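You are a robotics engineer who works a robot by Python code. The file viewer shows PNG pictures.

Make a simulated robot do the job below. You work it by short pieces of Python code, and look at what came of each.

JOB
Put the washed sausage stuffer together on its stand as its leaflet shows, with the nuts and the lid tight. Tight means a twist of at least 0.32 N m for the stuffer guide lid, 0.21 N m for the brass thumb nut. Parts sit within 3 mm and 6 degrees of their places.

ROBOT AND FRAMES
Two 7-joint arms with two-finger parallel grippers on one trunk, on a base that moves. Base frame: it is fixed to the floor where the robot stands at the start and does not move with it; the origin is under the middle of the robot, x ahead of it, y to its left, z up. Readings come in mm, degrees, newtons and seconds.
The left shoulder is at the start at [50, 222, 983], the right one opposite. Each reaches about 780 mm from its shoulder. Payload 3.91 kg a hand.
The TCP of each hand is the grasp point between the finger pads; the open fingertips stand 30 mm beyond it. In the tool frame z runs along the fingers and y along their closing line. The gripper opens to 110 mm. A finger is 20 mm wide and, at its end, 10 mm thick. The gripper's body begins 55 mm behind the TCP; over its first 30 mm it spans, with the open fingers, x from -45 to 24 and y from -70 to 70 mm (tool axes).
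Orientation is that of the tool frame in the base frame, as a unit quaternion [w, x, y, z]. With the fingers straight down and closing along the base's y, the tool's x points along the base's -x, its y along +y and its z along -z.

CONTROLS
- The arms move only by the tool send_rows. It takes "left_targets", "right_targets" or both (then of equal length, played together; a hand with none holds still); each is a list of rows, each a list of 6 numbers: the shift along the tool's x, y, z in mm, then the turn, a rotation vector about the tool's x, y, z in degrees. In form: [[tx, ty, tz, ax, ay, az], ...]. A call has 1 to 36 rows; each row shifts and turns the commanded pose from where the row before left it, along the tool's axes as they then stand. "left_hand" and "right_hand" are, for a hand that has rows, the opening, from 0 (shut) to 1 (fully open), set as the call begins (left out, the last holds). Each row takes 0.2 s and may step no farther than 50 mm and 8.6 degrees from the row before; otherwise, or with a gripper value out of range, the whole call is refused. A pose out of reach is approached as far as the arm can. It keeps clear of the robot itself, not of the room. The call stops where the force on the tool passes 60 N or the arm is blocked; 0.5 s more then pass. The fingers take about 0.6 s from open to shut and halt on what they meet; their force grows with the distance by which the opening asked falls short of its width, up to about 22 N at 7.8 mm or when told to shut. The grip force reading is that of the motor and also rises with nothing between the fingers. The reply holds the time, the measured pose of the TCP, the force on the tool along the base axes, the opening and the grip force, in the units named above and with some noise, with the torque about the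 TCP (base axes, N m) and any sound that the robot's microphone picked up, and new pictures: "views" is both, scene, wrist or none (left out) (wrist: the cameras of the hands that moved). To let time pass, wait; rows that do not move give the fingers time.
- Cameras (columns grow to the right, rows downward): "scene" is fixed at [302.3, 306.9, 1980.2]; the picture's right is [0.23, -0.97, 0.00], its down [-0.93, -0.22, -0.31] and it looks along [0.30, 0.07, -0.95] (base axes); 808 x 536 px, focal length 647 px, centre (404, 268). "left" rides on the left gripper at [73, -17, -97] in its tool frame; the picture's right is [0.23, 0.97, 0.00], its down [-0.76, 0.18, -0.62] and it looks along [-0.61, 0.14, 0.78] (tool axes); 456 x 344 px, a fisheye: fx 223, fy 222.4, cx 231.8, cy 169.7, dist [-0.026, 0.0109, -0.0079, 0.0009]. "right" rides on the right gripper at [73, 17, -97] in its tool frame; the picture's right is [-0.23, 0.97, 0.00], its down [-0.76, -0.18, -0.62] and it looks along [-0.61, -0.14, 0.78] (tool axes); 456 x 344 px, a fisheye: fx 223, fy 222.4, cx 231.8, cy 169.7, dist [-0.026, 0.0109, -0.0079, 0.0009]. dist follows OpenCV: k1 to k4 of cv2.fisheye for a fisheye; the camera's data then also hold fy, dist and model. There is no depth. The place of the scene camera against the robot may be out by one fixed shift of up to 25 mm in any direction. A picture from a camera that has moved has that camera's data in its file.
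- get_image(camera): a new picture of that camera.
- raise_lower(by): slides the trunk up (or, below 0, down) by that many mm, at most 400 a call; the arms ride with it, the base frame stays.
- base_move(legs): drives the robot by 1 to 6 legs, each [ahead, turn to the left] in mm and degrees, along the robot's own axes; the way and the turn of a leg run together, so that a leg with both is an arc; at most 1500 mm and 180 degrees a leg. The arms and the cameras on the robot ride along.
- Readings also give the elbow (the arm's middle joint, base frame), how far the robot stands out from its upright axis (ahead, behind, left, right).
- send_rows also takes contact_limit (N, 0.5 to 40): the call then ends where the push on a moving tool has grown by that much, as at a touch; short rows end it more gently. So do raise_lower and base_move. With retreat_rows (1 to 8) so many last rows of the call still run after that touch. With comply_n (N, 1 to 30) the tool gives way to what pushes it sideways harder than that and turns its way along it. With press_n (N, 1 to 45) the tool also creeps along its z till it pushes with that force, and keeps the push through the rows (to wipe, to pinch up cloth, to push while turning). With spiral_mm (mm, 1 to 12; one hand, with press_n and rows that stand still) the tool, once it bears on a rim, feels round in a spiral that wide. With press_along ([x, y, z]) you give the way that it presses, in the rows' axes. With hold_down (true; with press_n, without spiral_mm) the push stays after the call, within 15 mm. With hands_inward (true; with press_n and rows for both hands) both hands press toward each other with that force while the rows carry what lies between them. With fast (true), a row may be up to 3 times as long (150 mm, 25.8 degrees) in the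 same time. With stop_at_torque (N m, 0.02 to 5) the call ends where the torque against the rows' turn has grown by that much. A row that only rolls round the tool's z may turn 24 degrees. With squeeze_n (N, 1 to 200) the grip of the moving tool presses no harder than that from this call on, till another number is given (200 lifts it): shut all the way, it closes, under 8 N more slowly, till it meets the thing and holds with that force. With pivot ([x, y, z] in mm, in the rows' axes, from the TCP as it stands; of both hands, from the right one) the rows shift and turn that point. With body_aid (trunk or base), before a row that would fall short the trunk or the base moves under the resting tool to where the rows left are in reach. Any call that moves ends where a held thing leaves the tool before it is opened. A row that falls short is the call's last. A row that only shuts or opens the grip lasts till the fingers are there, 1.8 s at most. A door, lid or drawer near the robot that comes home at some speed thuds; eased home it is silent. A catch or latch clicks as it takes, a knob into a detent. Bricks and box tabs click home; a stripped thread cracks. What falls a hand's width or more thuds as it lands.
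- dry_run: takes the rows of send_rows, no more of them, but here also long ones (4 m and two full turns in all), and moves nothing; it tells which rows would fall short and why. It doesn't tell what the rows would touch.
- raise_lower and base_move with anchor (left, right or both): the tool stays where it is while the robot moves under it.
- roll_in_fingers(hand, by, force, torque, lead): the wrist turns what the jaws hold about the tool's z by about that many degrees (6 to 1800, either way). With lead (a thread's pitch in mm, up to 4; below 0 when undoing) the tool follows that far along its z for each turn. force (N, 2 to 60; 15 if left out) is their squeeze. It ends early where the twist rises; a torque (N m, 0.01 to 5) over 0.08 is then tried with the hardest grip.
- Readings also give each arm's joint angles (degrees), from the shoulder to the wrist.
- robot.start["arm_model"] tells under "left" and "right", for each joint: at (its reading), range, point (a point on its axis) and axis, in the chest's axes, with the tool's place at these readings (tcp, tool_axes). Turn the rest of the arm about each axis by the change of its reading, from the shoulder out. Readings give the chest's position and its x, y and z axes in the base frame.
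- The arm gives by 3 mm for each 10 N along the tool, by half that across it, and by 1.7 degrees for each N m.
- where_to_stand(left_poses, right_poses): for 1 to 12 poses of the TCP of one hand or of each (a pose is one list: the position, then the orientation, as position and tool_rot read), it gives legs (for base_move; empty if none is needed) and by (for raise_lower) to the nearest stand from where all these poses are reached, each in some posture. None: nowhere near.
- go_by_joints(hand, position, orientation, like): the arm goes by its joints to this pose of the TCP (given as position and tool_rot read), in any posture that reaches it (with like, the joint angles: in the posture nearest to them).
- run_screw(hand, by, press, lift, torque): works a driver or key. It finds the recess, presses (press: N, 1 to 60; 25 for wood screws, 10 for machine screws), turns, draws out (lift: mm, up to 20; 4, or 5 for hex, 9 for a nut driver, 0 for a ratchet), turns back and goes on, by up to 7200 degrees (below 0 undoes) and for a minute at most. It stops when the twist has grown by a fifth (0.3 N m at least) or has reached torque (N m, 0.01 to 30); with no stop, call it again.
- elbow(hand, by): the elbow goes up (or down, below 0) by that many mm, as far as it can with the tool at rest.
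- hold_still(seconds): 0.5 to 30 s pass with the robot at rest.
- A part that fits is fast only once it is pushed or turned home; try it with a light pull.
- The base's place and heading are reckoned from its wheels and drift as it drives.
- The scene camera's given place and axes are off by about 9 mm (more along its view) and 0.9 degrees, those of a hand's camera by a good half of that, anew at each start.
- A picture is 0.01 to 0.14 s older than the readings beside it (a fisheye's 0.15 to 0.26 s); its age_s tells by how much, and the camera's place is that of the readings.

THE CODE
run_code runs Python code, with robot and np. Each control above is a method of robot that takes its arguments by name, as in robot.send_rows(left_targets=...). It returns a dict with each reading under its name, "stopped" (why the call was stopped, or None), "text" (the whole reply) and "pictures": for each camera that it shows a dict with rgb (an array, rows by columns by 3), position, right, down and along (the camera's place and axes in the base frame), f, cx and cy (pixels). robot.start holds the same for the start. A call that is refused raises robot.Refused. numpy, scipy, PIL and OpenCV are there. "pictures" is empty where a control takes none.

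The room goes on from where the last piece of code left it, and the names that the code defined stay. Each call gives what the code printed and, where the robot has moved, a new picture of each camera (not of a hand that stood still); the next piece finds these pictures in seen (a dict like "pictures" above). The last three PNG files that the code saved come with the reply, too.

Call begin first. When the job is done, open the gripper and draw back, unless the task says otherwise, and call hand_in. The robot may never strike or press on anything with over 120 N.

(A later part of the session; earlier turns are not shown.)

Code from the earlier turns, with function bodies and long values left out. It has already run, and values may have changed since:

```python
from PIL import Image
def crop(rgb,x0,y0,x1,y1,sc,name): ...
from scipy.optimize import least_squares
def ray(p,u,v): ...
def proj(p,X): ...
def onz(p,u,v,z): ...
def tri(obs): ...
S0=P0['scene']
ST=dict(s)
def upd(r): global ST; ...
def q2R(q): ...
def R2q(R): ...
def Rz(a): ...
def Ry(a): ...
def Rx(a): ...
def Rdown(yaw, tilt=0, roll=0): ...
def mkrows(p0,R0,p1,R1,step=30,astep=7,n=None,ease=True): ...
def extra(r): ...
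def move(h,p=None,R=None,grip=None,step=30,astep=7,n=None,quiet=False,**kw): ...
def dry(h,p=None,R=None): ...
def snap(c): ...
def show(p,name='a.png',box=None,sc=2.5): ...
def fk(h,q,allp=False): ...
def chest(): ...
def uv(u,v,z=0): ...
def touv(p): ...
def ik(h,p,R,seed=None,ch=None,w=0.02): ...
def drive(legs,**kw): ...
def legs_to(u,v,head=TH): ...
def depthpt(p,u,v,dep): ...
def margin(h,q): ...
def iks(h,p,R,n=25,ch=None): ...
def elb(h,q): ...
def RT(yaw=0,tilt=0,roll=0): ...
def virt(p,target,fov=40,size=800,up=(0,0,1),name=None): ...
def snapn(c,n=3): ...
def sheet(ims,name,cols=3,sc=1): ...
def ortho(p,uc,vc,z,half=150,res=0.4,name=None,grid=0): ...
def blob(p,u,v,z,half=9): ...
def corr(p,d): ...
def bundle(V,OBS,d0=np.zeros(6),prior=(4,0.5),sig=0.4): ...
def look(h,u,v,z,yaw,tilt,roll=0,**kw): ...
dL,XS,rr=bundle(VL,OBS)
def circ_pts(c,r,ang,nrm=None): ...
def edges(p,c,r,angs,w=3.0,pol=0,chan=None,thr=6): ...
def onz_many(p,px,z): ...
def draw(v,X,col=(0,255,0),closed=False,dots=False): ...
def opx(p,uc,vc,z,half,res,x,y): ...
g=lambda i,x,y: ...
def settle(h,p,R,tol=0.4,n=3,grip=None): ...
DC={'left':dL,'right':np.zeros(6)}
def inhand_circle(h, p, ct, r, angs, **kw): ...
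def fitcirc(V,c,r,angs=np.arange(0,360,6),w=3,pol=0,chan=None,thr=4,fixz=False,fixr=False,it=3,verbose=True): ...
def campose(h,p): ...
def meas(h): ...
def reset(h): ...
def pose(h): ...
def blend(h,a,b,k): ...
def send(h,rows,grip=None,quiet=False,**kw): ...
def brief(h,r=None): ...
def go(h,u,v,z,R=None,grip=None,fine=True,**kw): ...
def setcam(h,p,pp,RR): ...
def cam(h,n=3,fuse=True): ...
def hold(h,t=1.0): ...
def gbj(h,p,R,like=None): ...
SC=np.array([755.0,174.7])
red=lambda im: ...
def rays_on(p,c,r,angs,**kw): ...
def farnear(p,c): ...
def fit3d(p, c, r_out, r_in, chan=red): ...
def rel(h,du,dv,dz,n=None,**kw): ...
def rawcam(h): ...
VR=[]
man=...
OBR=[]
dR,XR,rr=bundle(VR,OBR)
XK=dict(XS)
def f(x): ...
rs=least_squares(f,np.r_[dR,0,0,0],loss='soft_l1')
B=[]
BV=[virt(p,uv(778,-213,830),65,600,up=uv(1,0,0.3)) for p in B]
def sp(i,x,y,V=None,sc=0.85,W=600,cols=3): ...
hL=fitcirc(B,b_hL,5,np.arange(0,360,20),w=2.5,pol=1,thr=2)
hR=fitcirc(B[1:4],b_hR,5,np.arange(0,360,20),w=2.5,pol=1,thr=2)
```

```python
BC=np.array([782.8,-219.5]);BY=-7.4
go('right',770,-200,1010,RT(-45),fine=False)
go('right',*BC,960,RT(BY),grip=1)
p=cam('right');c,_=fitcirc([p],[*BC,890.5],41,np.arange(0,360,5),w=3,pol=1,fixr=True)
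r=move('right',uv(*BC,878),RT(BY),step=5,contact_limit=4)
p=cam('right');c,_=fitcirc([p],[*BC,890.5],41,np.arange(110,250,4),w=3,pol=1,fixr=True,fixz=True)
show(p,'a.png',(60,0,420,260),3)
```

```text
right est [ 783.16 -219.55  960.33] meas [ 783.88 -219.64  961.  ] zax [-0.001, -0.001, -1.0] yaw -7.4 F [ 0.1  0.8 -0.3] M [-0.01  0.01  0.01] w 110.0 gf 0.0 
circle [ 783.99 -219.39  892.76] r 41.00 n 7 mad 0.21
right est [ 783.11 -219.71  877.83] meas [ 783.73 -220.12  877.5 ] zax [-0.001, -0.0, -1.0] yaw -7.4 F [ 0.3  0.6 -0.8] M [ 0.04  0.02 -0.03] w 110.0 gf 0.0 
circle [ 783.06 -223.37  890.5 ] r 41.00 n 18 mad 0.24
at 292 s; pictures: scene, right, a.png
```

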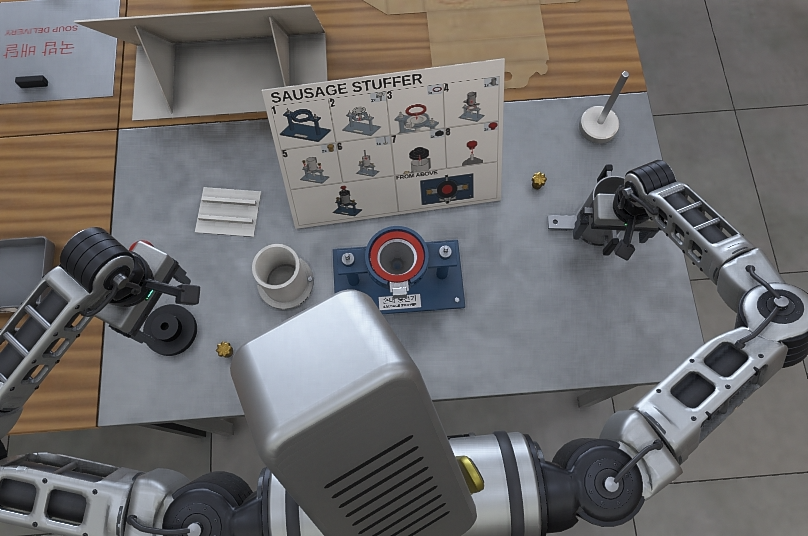

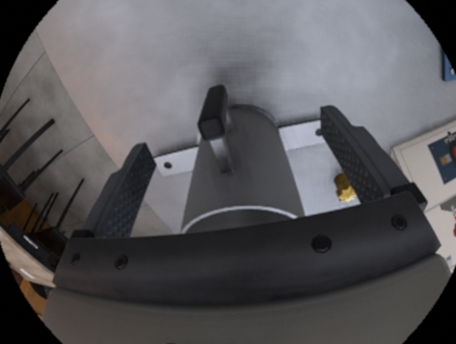

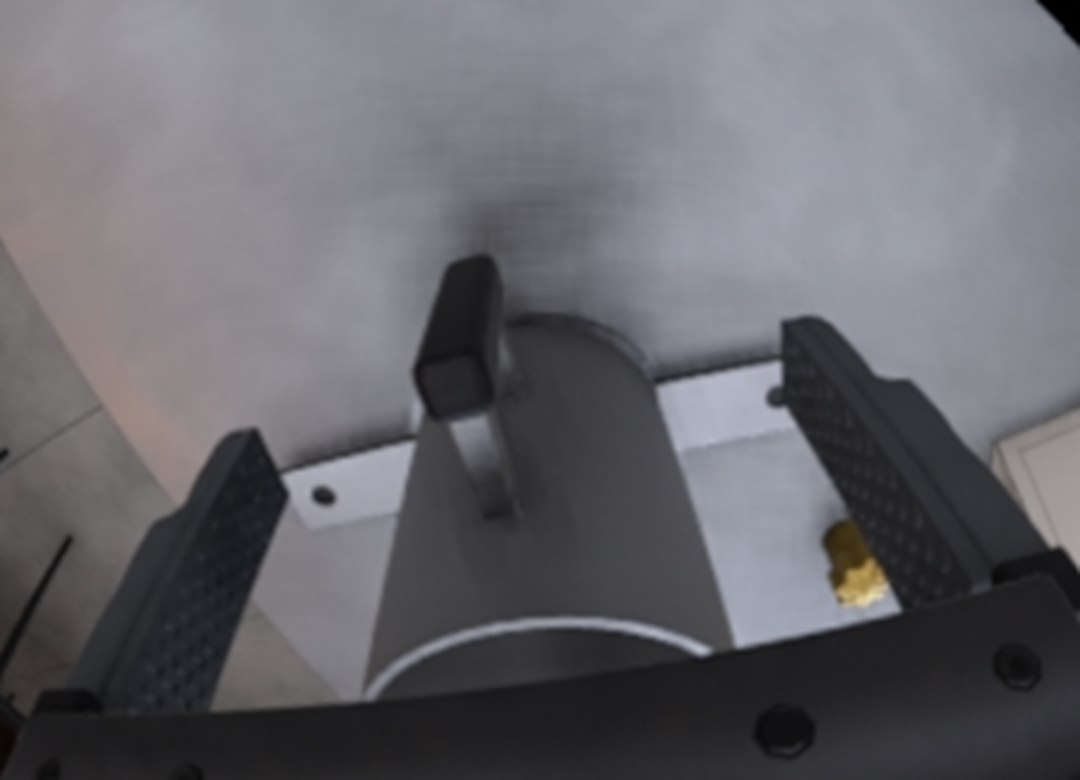

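```python
sc2=snap('scene')
a=Image.fromarray(S0['rgb'][150:310,520:700]).resize((720,640),Image.LANCZOS);b=Image.fromarray(sc2['rgb'][150:310,520:700]).resize((720,640),Image.LANCZOS)
sheet([np.array(a),np.array(b)],'a.png',2)
p=cam('right')
vv=virt(p,uv(783,-219,810),90,(1100,900),up=uv(1,0,0.3))
draw(vv,circ_pts([*BC,890.5],44,np.arange(0,360,5)),closed=True);draw(vv,circ_pts([*BC,760],46,np.arange(0,360,5)),closed=True)
for h_ in(hL,hR): draw(vv,circ_pts(h_[0],4.7,np.arange(0,360,20)),closed=True)
Image.fromarray(vv['rgb']).save('b.png')
print(ST['right_joint angles'],touv(ST['right_elbow']))
hold('right')
```

```text
[94.9, 61.2, -120.1, 80.6, -83.1, 65.2, -153.8] [ 531.76 -284.9  1189.4 ]
right est [ 783.03 -219.55  878.29] meas [ 783.85 -220.05  877.9 ] zax [-0.002, -0.002, -1.0] yaw -7.4 F [0.9 0.5 0.3] M [-0.   -0.01  0.04] w 110.0 gf 0.1
at 293 s; pictures: scene, a.png, b.png
```

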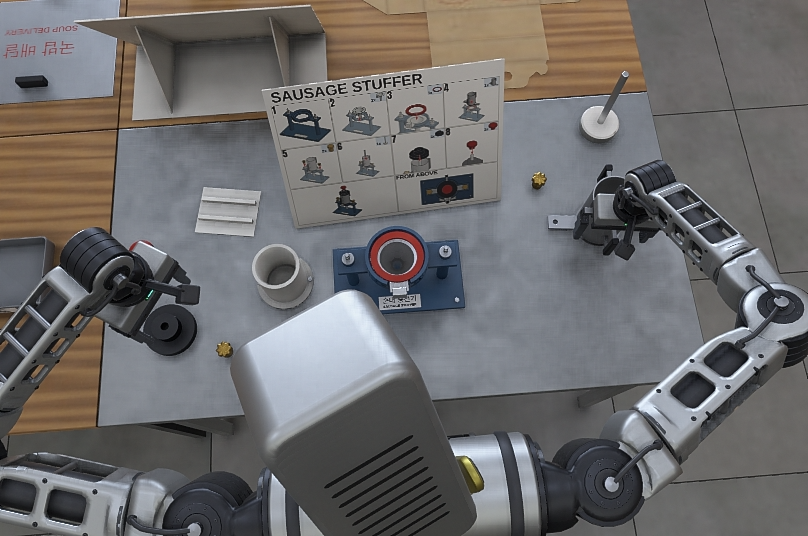

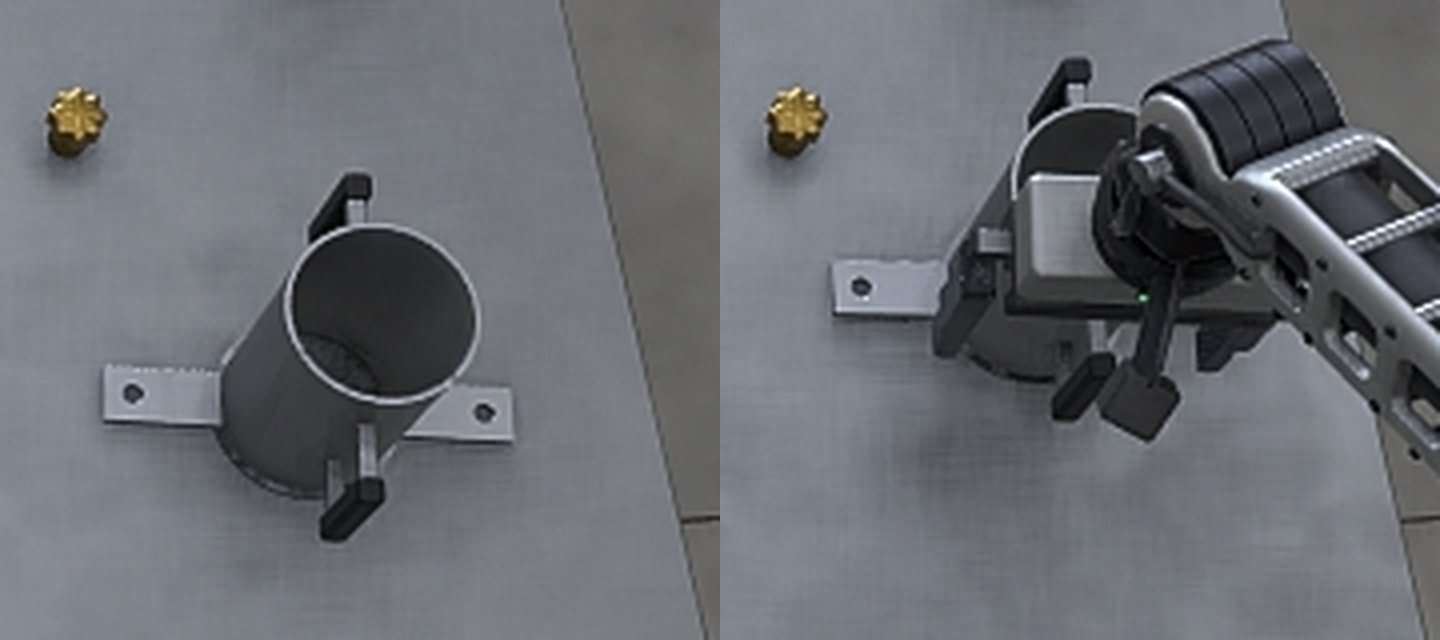

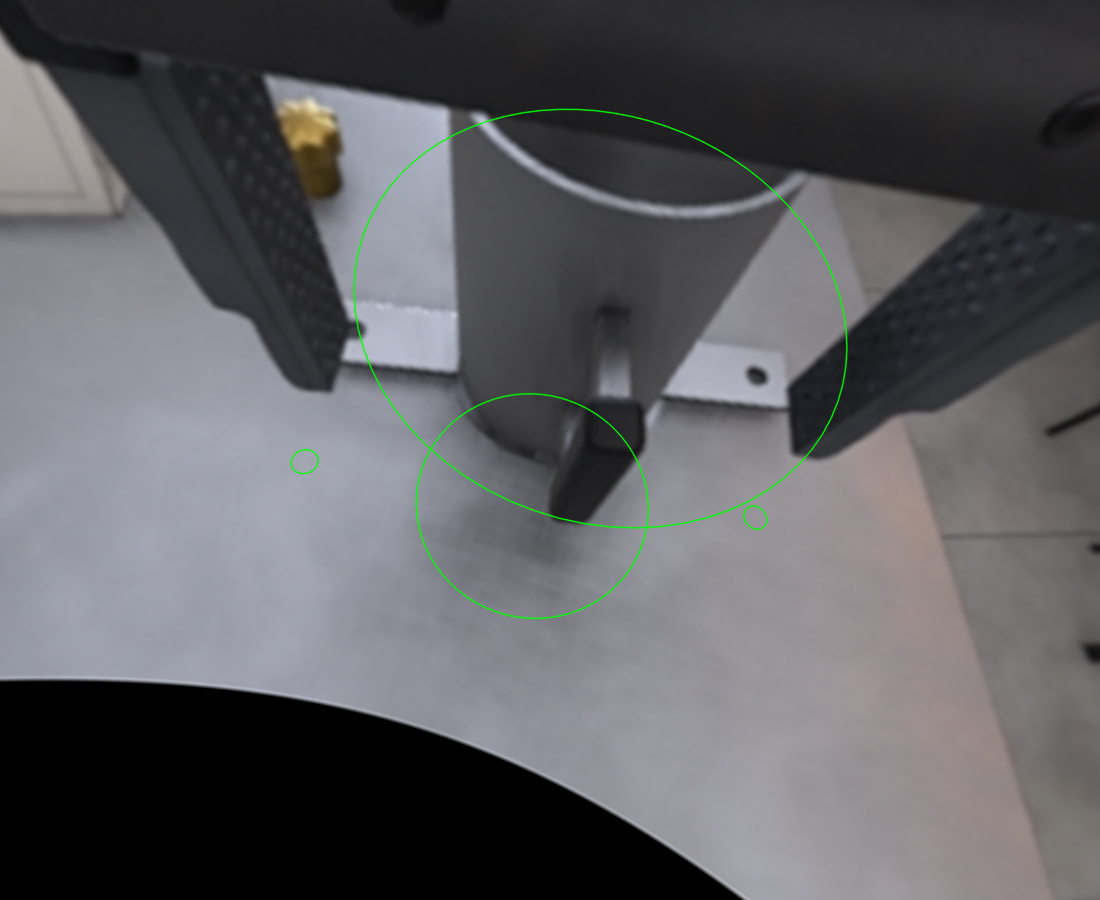

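```python
hl=touv(onz(vv,352,330,770.2));hr=touv(onz(vv,757,376,770.2));print(hl,hr,(hl+hr)/2)
r=rel('right',0,0,110,step=10)
BC=((hl+hr)/2)[:2]
B=[]
for (du,dv,z,yaw,tilt) in [(0,0,990,-7,0),(-10,15,1000,-90,0),(0,0,960,-7,0)]:
    go('right',BC[0]+du,BC[1]+dv,z,RT(yaw,tilt));B.append(cam('right'))
ri=fitcirc(B,[*BC,890.5],41,np.arange(0,360,5),w=4,pol=1,thr=4)
hL=fitcirc(B,hl,4.7,np.arange(0,360,20),w=3,pol=1,thr=2,fixz=True)
hR=fitcirc(B[::2],hr,4.7,np.arange(0,360,20),w=3,pol=1,thr=2,fixz=True)
BY=np.degrees(np.arctan2(-(hL[0]-hR[0])[0],(hL[0]-hR[0])[1]))
print(np.linalg.norm(hL[0]-hR[0]),(hL[0]+hR[0])/2,BY)
vv=virt(B[-1],uv(*BC,830),70,(1100,900),up=uv(1,0,0.3))
draw(vv,circ_pts(ri[0],44,np.arange(0,360,5)),closed=True)
for h_ in(hL,hR): draw(vv,circ_pts(h_[0],4.7,np.arange(0,360,20)),closed=True)
Image.fromarray(vv['rgb']).save('b.png')
```

```text
[ 850.2  -145.77  770.2 ] [ 834.84 -317.76  770.2 ] [ 842.52 -231.77  770.2 ]
right est [ 783.29 -219.54  987.69] meas [ 783.82 -219.52  986.5 ] zax [-0.001, 0.001, -1.0] yaw -7.4 F [0.1 0.5 0.6] M [-0.01 -0.02 -0.01] w 110.0 gf 0.1 
right est [ 842.73 -231.99  989.77] meas [ 843.35 -232.65  989.1 ] zax [0.0, 0.0, -1.0] yaw -7.0 F [0.2 0.2 0.5] M [ 0.01 -0.01  0.01] w 110.0 gf 0.0 
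right est [ 832.56 -216.95 1000.13] meas [ 832.62 -217.33 1000.4 ] zax [-0.001, -0.0, -1.0] yaw -90.0 F [-1.1  0.1  0.5] M [0.02 0.02 0.01] w 110.0 gf 0.0 
right est [ 842.49 -231.5   959.9 ] meas [ 842.42 -230.98  959.7 ] zax [-0.0, 0.0, -1.0] yaw -7.0 F [ 0.1 -0.1  0.4] M [ 0.01 -0.03 -0.01] w 110.0 gf 0.0 
circle [ 842.12 -232.24  891.  ] r 40.93 n 216 mad 0.25
circle [ 849.49 -146.65  770.2 ] r 4.88 n 54 mad 0.23
circle [ 834.58 -318.09  770.2 ] r 4.56 n 36 mad 0.16
172.09073170324643 [ 842.03 -232.37  770.2 ] -4.969512363518677
at 305 s; pictures: scene, right, b.png
```

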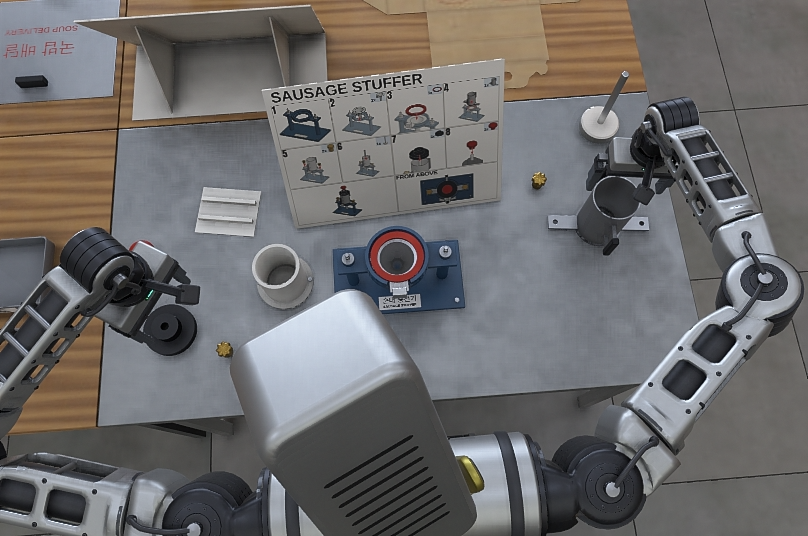

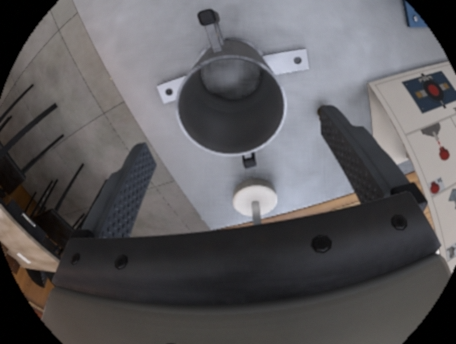

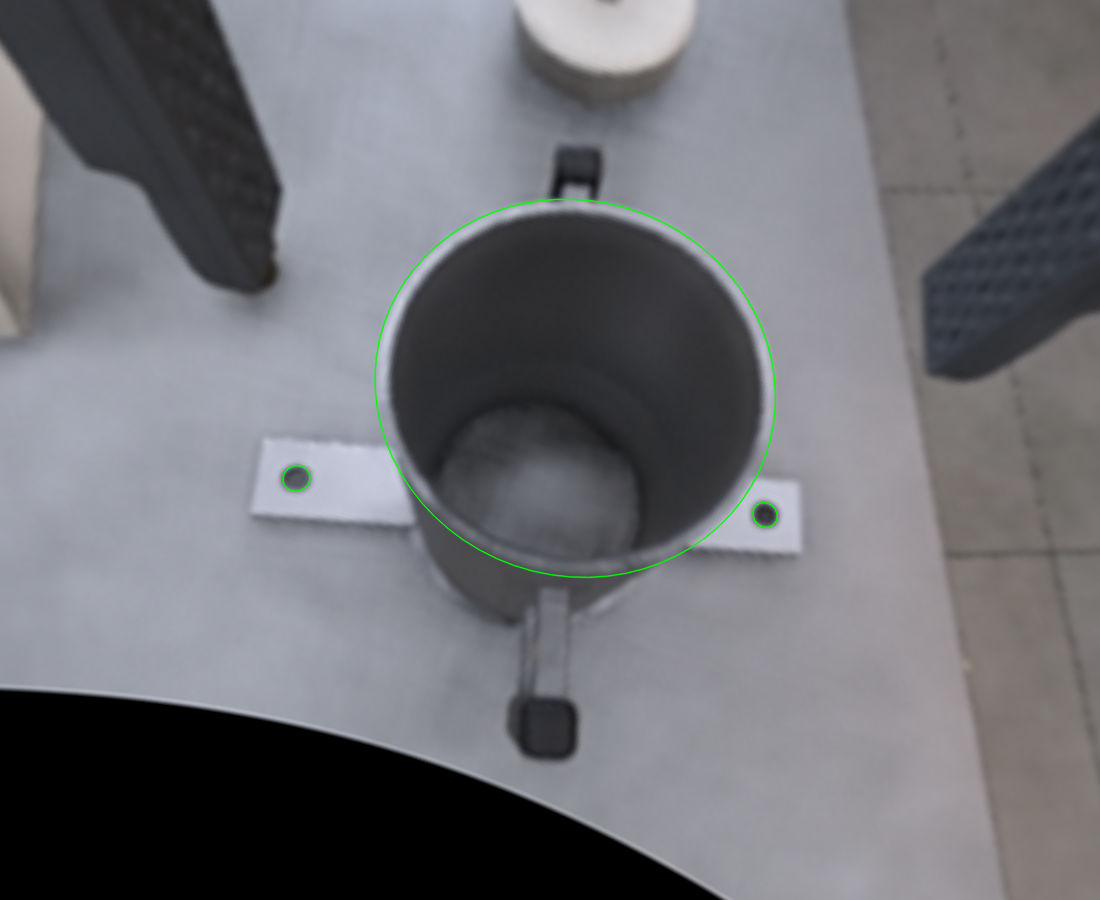

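```python
BC=np.array([842.1,-232.3]);BY=-5.0
go('right',*BC,935,RT(BY),step=10)
def holes(p,hl,hr,w=3):
    a,ra=fitcirc([p],hl,4.7,np.arange(0,360,15),w=w,pol=1,thr=2,fixz=True)
    b,rb=fitcirc([p],hr,4.7,np.arange(0,360,15),w=w,pol=1,thr=2,fixz=True)
    print('span %.2f'%np.linalg.norm(a-b),'mid',(a+b)/2,'ang %.2f'%np.degrees(np.arctan2(-(a-b)[0],(a-b)[1])));return a,b
p=cam('right');assert len(edges(p,[*BC,890.7],41,np.arange(0,360,5),w=3,pol=1,thr=4))>50
r=move('right',uv(*BC,878),RT(BY),step=5,contact_limit=4)
p=cam('right');a,b=holes(p,hL[0],hR[0])
assert np.linalg.norm((a+b)[:2]/2-BC)<2.5
r=send('right',[[0]*6]*5,grip=0,squeeze_n=10)
r=send('right',[[0]*6]*2,grip=0,squeeze_n=200)
p=cam('right');a,b=holes(p,a,b)
pp,RR=pose('right');HT=[RR.T@(uv(*x)-pp) for x in(a,b)];print(HT)
rel('right',0,0,15,n=6);hold('right')
p=cam('right');pp,RR=pose('right');a,b=holes(p,*[touv(pp+RR@x) for x in HT]);print([RR.T@(uv(*x)-pp) for x in(a,b)])
show(p,'a.png',(60,0,420,260),3)
```

```text
right est [ 842.27 -232.42  935.02] meas [ 842.79 -232.78  935.1 ] zax [-0.0, 0.0, -1.0] yaw -5.1 F [-0.2 -0.4  0.3] M [-0.04  0.04  0.03] w 110.0 gf 0.1 
right est [ 842.19 -232.59  877.58] meas [ 842.57 -233.76  875.9 ] zax [-0.0, 0.0, -1.0] yaw -4.9 F [0.4 0.3 0.4] M [ 0.02  0.   -0.01] w 110.0 gf 0.1 
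circle [ 850.18 -146.59  770.2 ] r 4.89 n 24 mad 0.11
circle [ 834.54 -318.69  770.2 ] r 4.77 n 24 mad 0.08
span 172.81 mid [ 842.36 -232.64  770.2 ] ang -5.19
right est [ 842.12 -232.57  877.78] meas [ 842.48 -233.73  875.9 ] zax [0.0, -0.0, -1.0] yaw -4.9 F [-0.3  0.4  0.6] M [-0.04  0.01  0.  ] w 86.6 gf 8.7 
right est [ 842.12 -232.57  877.78] meas [ 842.48 -233.73  875.9 ] zax [0.0, -0.0, -1.0] yaw -4.9 F [0.3 0.2 1.2] M [-0.01  0.01  0.  ] w 86.6 gf 21.8 
circle [ 850.15 -146.45  770.2 ] r 4.83 n 24 mad 0.11
circle [ 834.57 -318.69  770.2 ] r 4.77 n 24 mad 0.05
span 172.94 mid [ 842.36 -232.57  770.2 ] ang -5.17
[array([ -0.69,  86.53, 107.72]), array([  0.13, -86.41, 107.79])]
right est [ 842.05 -232.62  892.78] meas [ 842.03 -232.85  891.9 ] zax [0.0, -0.0, -1.0] yaw -4.9 F [-0.5 -0.2 -6.1] M [-0.02  0.01 -0.03] w 86.7 gf 21.1 
right est [ 842.05 -232.62  892.78] meas [ 842.28 -232.72  892.1 ] zax [0.0, -0.0, -1.0] yaw -4.9 F [-0.3 -0.4 -5.8] M [0.03 0.   0.02] w 86.7 gf 22.3 
circle [ 850.12 -146.45  785.02] r 5.01 n 24 mad 0.10
circle [ 834.66 -318.5   785.05] r 5.11 n 24 mad 0.08
span 172.75 mid [ 842.39 -232.48  785.04] ang -5.14
[array([ -0.72,  86.42, 107.72]), array([  0.17, -86.33, 107.79])]
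at 318 s; pictures: scene, right, a.png
```

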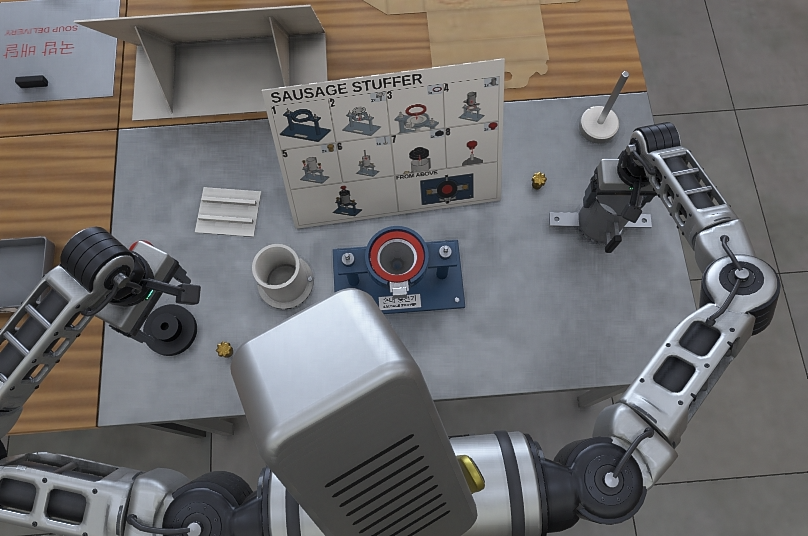

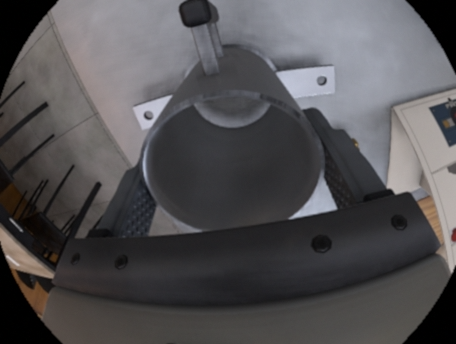

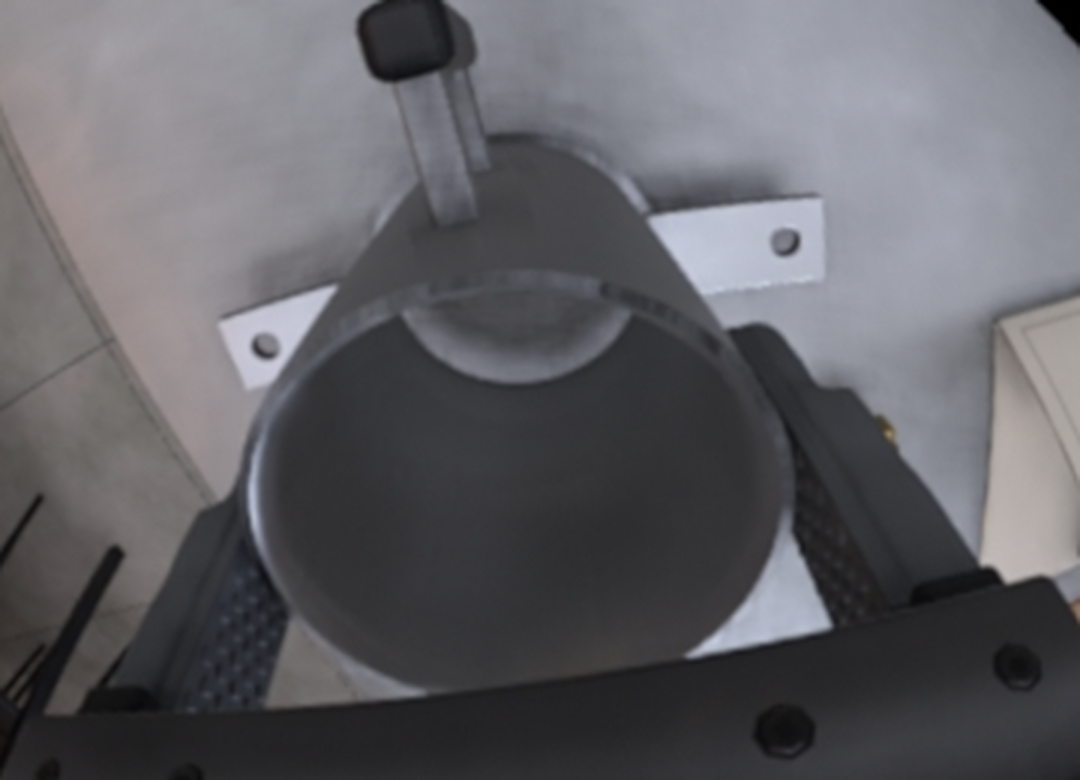

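```python
HT=[np.array([-0.45,86.1,107.0]),np.array([0.4,-85.95,107.0])]
SL=np.array([754.25,260.57]);SR=np.array([756.07,88.81])
go('right',830,-228,1000,RT(-5),step=15,fine=False)
go('right',770,-200,1110,RT(-3),step=20,fine=False)
def barrel_target(SL,SR,z):
    ang=np.degrees(np.arctan2(-(SL-SR)[0],(SL-SR)[1]));d=HT[0]-HT[1];a_t=np.degrees(np.arctan2(d[0],d[1]))
    R=RT(ang-a_t);m=(HT[0]+HT[1])/2;p=uv(*((SL+SR)/2),0)-R@m;p[2]=z;return p,R
pt,Rt=barrel_target(SL,SR,1110);print(touv(pt),[touv(pt+Rt@x) for x in HT])
go('right',*touv(pt),Rt,step=22)
p=cam('right');pp,RR=pose('right');a,b=holes(p,*[touv(pp+RR@x) for x in HT]);print([RR.T@(uv(*x)-pp) for x in(a,b)])
def studviews(p,name,z=899,half=25,res=0.1):
    ims=[]
    for S_ in(SL,SR):
        vv=virt(p,uv(*S_,z+10),16,500,up=uv(1,0,0.3))
        draw(vv,circ_pts([*S_,899],10.8,np.arange(0,360,10)),closed=True);draw(vv,circ_pts([*S_,918.5],3.8,np.arange(0,360,10)),closed=True)
        ims.append(vv['rgb'])
    sheet(ims,name,2,1.3)
studviews(p,'a.png')
```

```text
[ 755.14  174.61 1110.  ] [array([ 754.25,  260.71, 1003.  ]), array([ 756.07,   88.67, 1003.  ])]
right est [ 755.    174.31 1109.73] meas [ 754.73  173.7  1109.2 ] zax [0.001, 0.002, -1.0] yaw 0.9 F [ 0.7  0.4 -5.8] M [-0.01  0.01  0.03] w 86.7 gf 22.6 
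circle [ 754.43  260.89 1002.78] r 5.12 n 24 mad 0.09
circle [ 756.15   88.92 1002.33] r 5.17 n 24 mad 0.10
span 171.99 mid [ 755.29  174.91 1002.55] ang 0.57
[array([ -0.46,  86.18, 107.  ]), array([  0.41, -85.8 , 107.  ])]
at 327 s; pictures: scene, right, a.png
```

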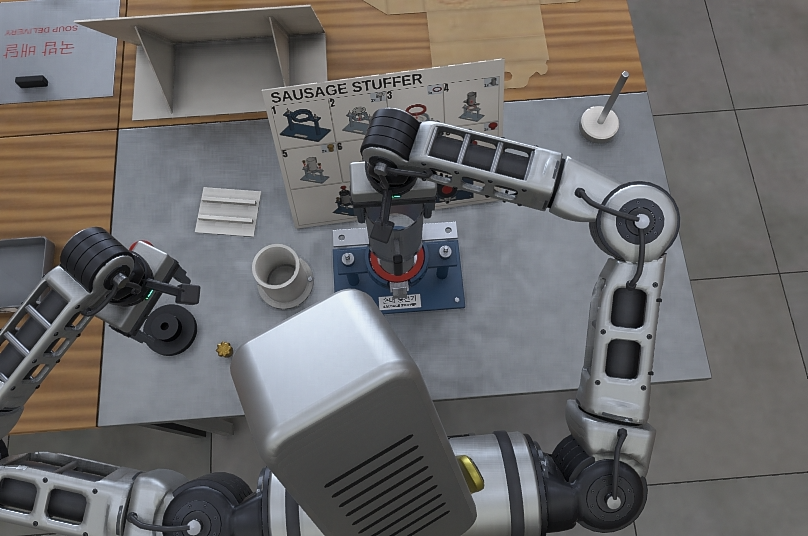

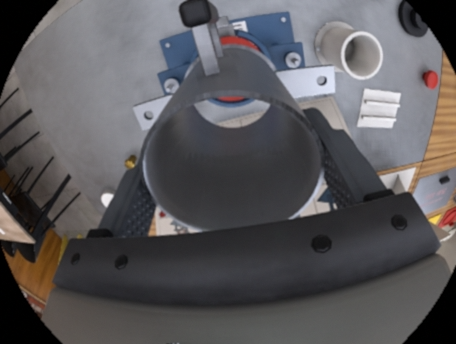

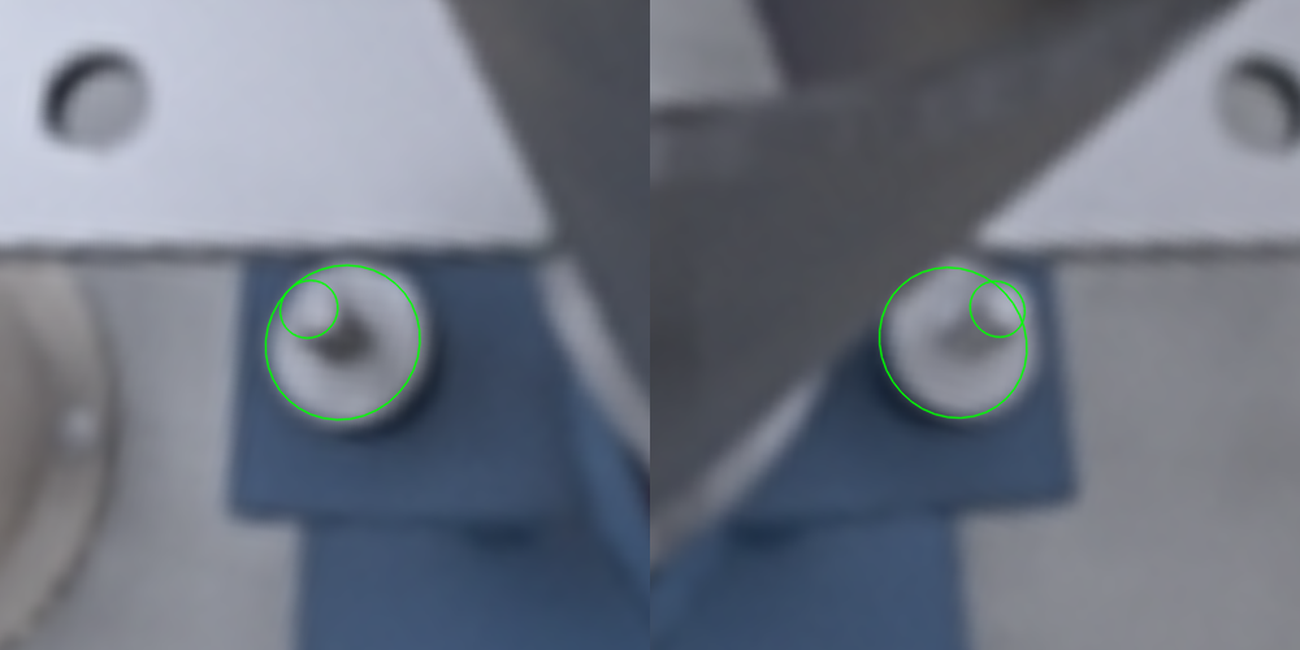

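```python
a,_=fitcirc([p],[*SL,899],10.8,np.arange(60,300,10),w=2.5,pol=-1,fixz=True)
b,_=fitcirc([p],[*SR,899],10.8,np.arange(130,320,10),w=2.5,pol=-1,fixz=True)
pt,Rt=barrel_target(SL+[0,-0.3],SR+[0,-0.3],1036)
r=move('right',pt,Rt,step=5,contact_limit=4)
p=cam('right',5);studviews(p,'a.png')
pp,RR=pose('right');a,b=holes(p,*[touv(pp+RR@x) for x in HT])
show(p,'b.png',(110,0,360,160),5)
```

```text
circle [753.94 259.65 899.  ] r 10.84 n 24 mad 0.08
circle [756.87  87.52 899.  ] r 11.21 n 19 mad 0.12
right est [ 754.9   174.31 1036.12] meas [ 754.18  174.29 1036.5 ] zax [0.0, -0.0, -1.0] yaw 0.9 F [-0.2 -0.5 -6.2] M [ 0.01 -0.03 -0.01] w 86.7 gf 21.7 
circle [753.93 260.67 929.16] r 4.85 n 24 mad 0.10
circle [755.86  88.35 929.21] r 5.13 n 24 mad 0.08
span 172.33 mid [754.9  174.51 929.18] ang 0.64
at 332 s; pictures: scene, right, a.png, b.png
```

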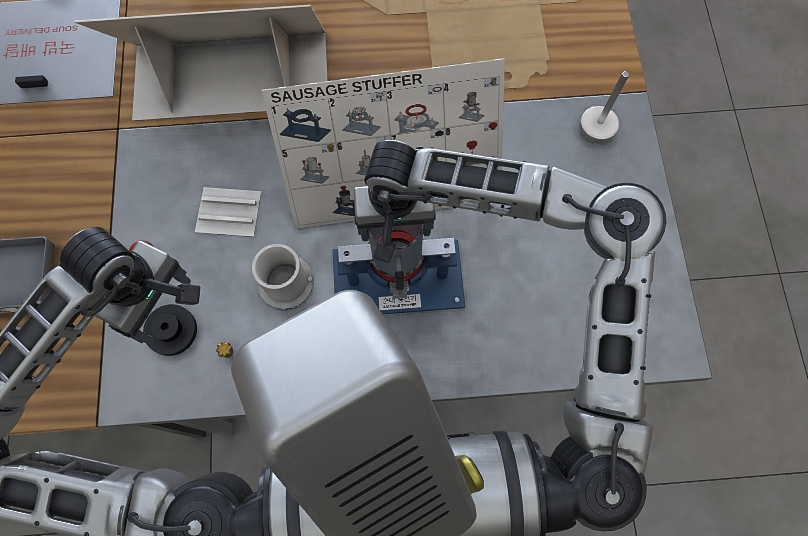

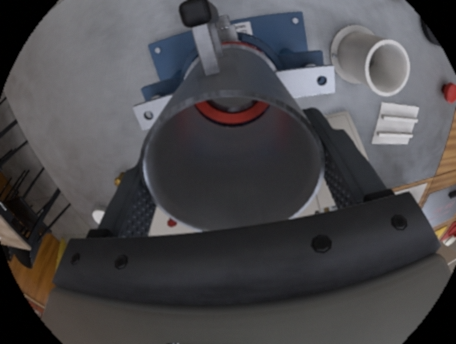

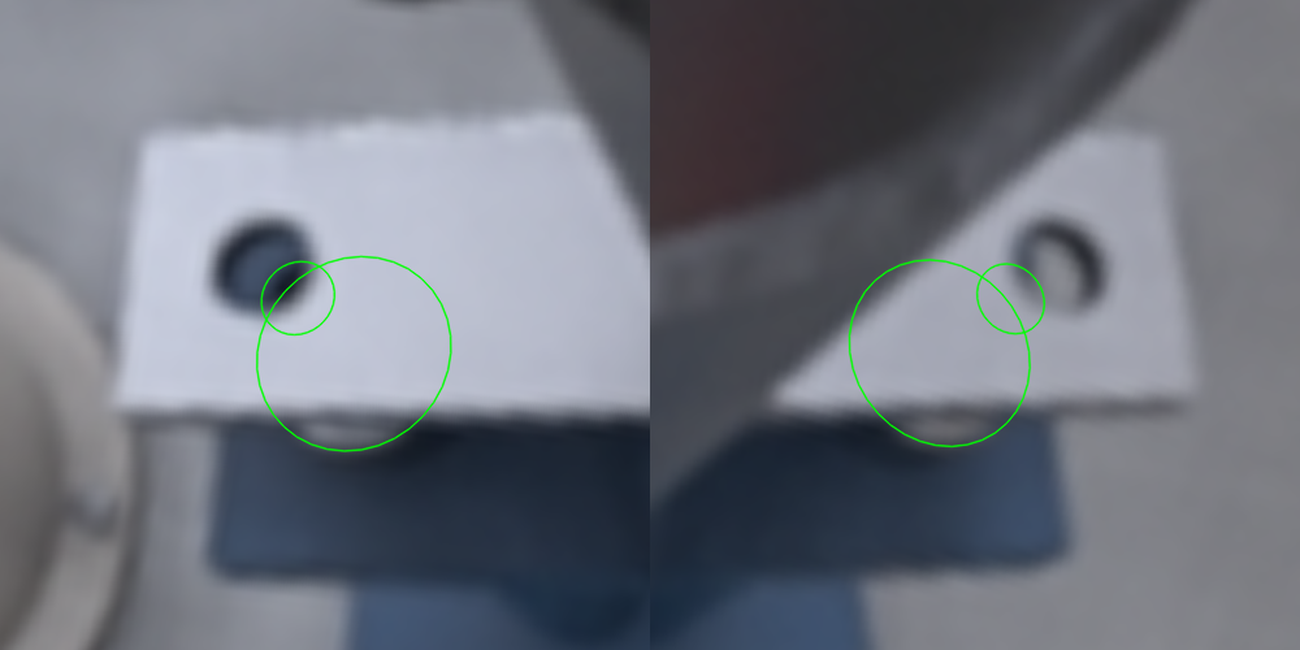

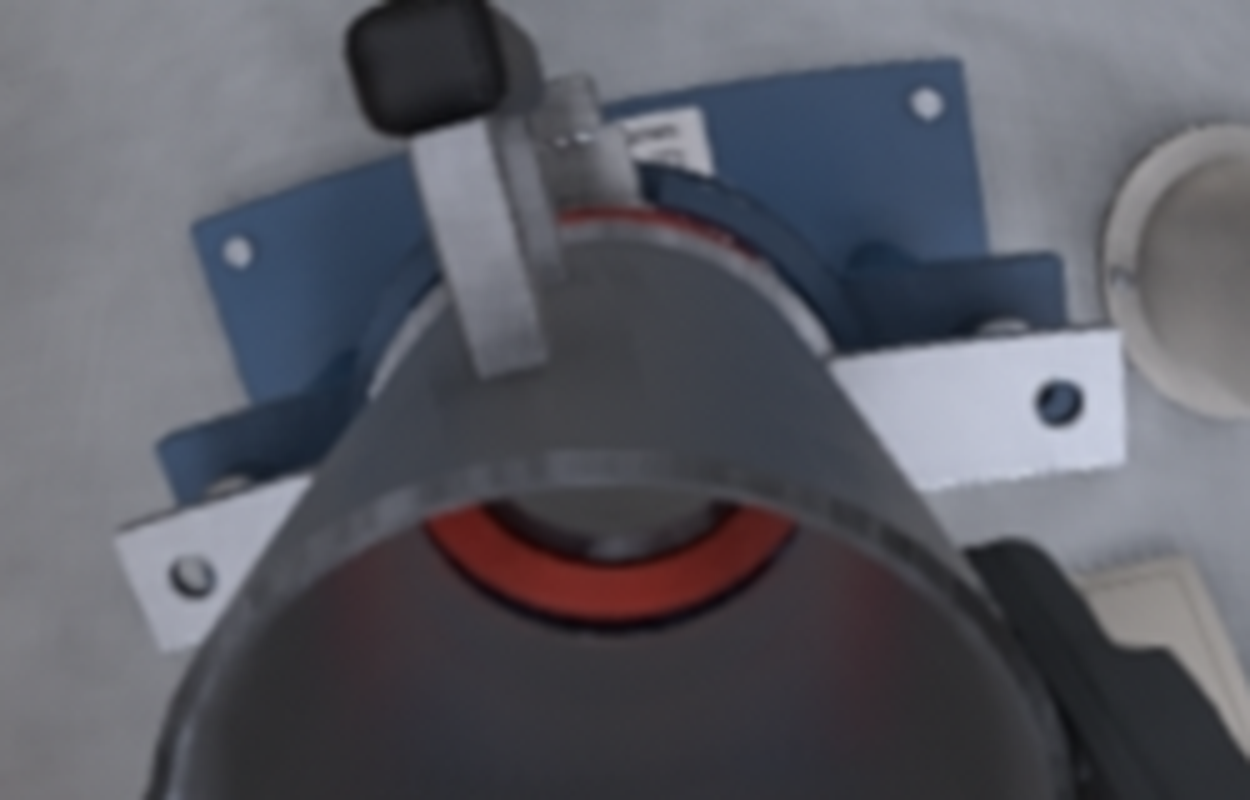

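```python
for k in('FL','FR'):
    X=touv(XS[k]);print(k,np.array(blob(p,*X))-X[:2])
c,_=fitcirc([p],[754.8,174.5,896.5],34.5,np.arange(-40,41,3),w=2.5,pol=1,chan=red,fixz=True,fixr=True)
rel('right',0.2,-0.3,0,quiet=True)
r=rel('right',0,0,-12,n=15,contact_limit=3)
hold('right')
p=cam('right',5);studviews(p,'a.png')
```

```text
FL [ 1.05 -0.07]
FR [1.5  0.22]
circle [753.91 174.5  896.5 ] r 34.50 n 27 mad 0.08
right est [ 755.03  173.92 1024.39] meas [ 755.59  173.11 1025.  ] zax [0.001, -0.0, -1.0] yaw 1.0 F [ 0.4 -0.1 -7. ] M [-0.02  0.04  0.02] w 86.7 gf 22.2 
right est [ 755.03  173.92 1024.39] meas [ 755.62  173.2  1025.1 ] zax [0.001, -0.0, -1.0] yaw 1.0 F [ 0.1 -0.  -6.4] M [ 0.    0.04 -0.02] w 86.7 gf 21.5
at 337 s; pictures: scene, right, a.png
```

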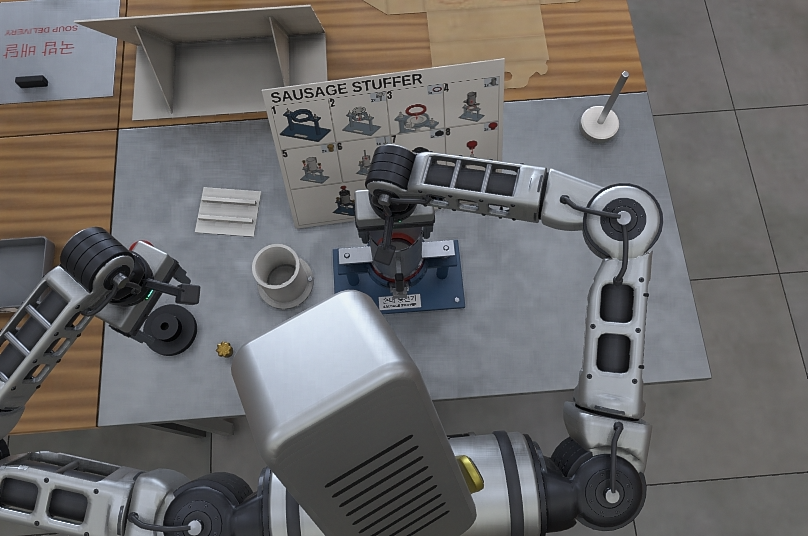

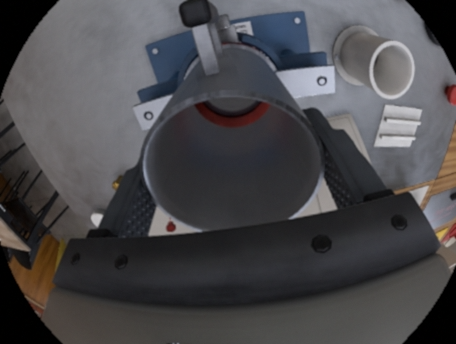

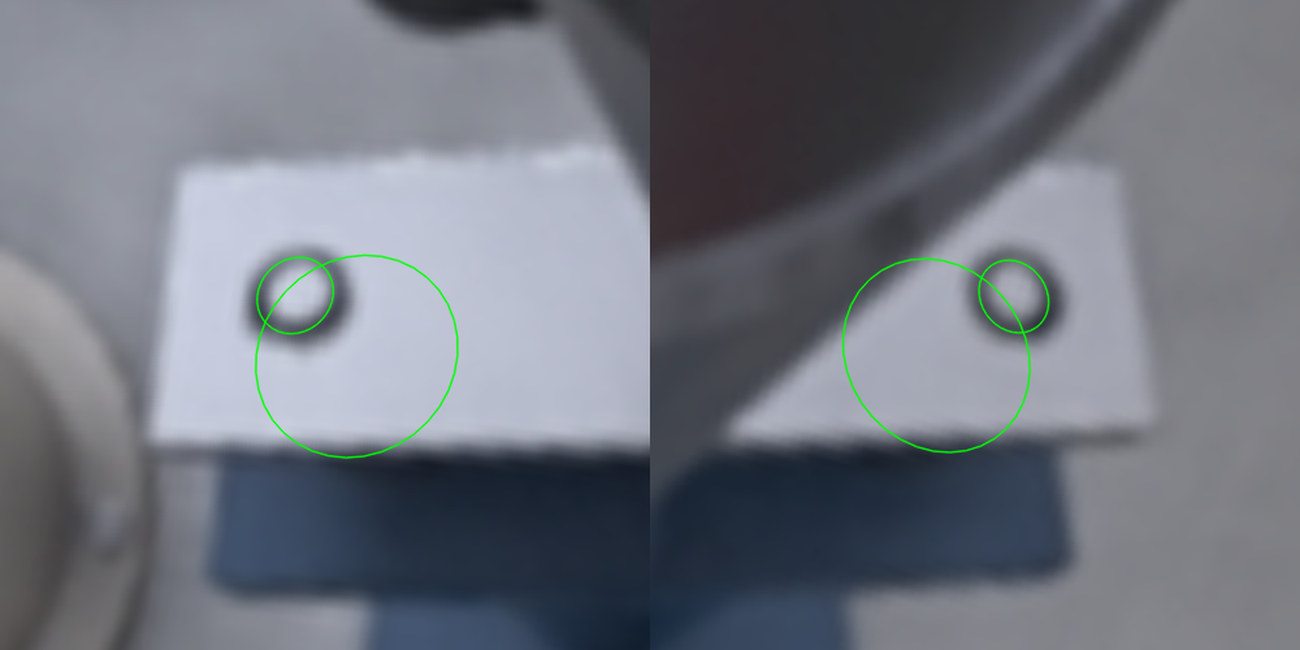

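```python
r=rel('right',0,0,-19,n=24,contact_limit=8)
hold('right')
p=cam('right',5);studviews(p,'a.png')
pp,RR=pose('right');print([touv(pp+RR@x) for x in HT])
```

```text
right est [ 755.59  173.11 1011.7 ] meas [ 755.59  173.11 1011.7 ] zax [0.0, 0.0, -1.0] yaw 1.1 F [-0.4  0.8 -4.7] M [-0.01  0.03 -0.01] w 86.7 gf 21.6 STOP: stopped in row 22 (right hand): the force on the tool changed by as much as was asked; the commanded pose now 
right est [ 755.59  173.11 1011.7 ] meas [ 755.08  173.16 1011.8 ] zax [0.0, 0.0, -1.0] yaw 1.1 F [ 0.3  0.9 -6. ] M [-0.04 -0.08 -0.01] w 86.7 gf 21.7 
[array([754.26, 259.88, 904.76]), array([756.5 ,  87.84, 904.8 ])]
at 343 s; pictures: scene, right, a.png
```

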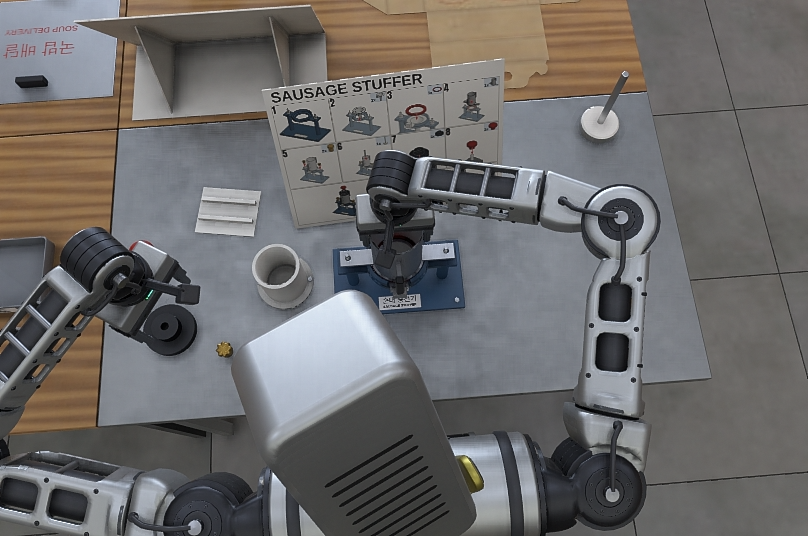

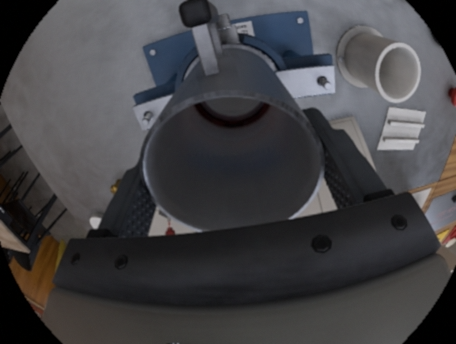

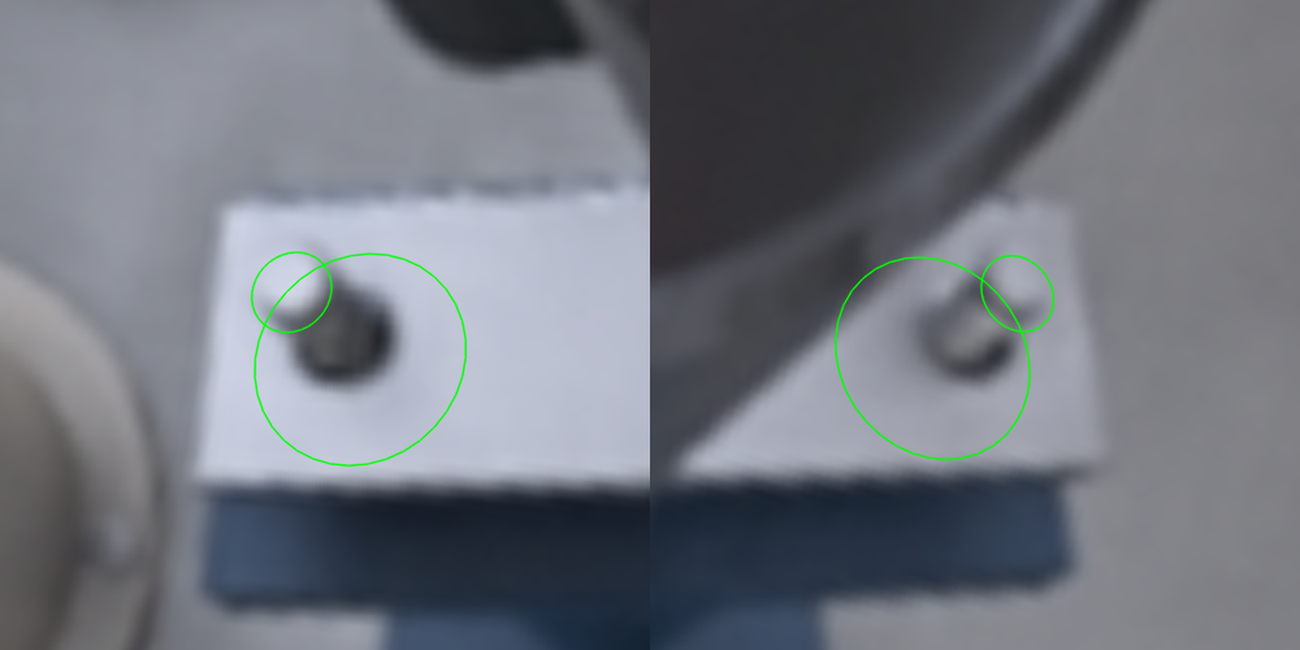

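```python
for i in range(8):
    rel('right',0,0,-0.5,quiet=True);F=hold('right',0.6)
    if F[2]>2: break
p=cam('right');pp,RR=pose('right');print([touv(pp+RR@x) for x in HT])
send('right',[[0]*6]*4,grip=1)
rel('right',0,0,90,step=10)
p=cam('right')
BR_=fitcirc([p],[*SC,1025.5],41,np.arange(0,360,5),w=4,pol=1,thr=4,fixr=True)
show(p,'b.png',(100,0,380,200),4)
```

```text
right est [ 754.52  172.96 1010.54] meas [ 753.58  172.07 1009.8 ] zax [0.002, -0.0, -1.0] yaw 1.0 F [ 0.6  0.  -3.6] M [-0.03 -0.13 -0.06] w 86.7 gf 21.2 
right est [ 754.31  172.66 1009.96] meas [ 753.89  172.08 1009.8 ] zax [0.002, 0.0, -1.0] yaw 0.9 F [1.1 0.1 0.2] M [-0.05 -0.08 -0.05] w 86.7 gf 22.2 
right est [ 754.21  172.52 1009.55] meas [ 753.89  172.08 1009.8 ] zax [0.002, 0.001, -1.0] yaw 0.9 F [ 0.9  0.6 -0.1] M [-0.01 -0.05 -0.08] w 86.7 gf 21.3 
right est [ 754.14  172.43 1009.2 ] meas [ 753.89  172.08 1009.8 ] zax [0.002, 0.001, -1.0] yaw 0.9 F [0.8 0.4 0.7] M [-0.03 -0.01 -0.05] w 86.7 gf 21.4 
right est [ 754.12  172.37 1008.88] meas [ 753.99  172.05 1009.8 ] zax [0.002, 0.001, -1.0] yaw 0.9 F [ 1.7 -0.2  2.4] M [-0.    0.02 -0.05] w 86.7 gf 21.6 
[array([753.51, 258.88, 902.35]), array([755.37,  86.84, 902.22])]
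right est [ 754.21  172.7  1009.28] meas [ 754.08  172.01 1009.7 ] zax [0.002, 0.001, -1.0] yaw 0.9 F [ 0.5 -1.1 -0.5] M [ 0.04 -0.02 -0.02] w 109.8 gf 0.0 
right est [ 754.2   173.02 1098.86] meas [ 754.19  173.66 1098.  ] zax [0.001, 0.001, -1.0] yaw 0.9 F [0.  0.7 0.8] M [-0.01  0.    0.02] w 109.8 gf 0.0 
circle [ 754.25  173.02 1025.85] r 41.00 n 72 mad 0.09
at 353 s; pictures: scene, right, b.png
```

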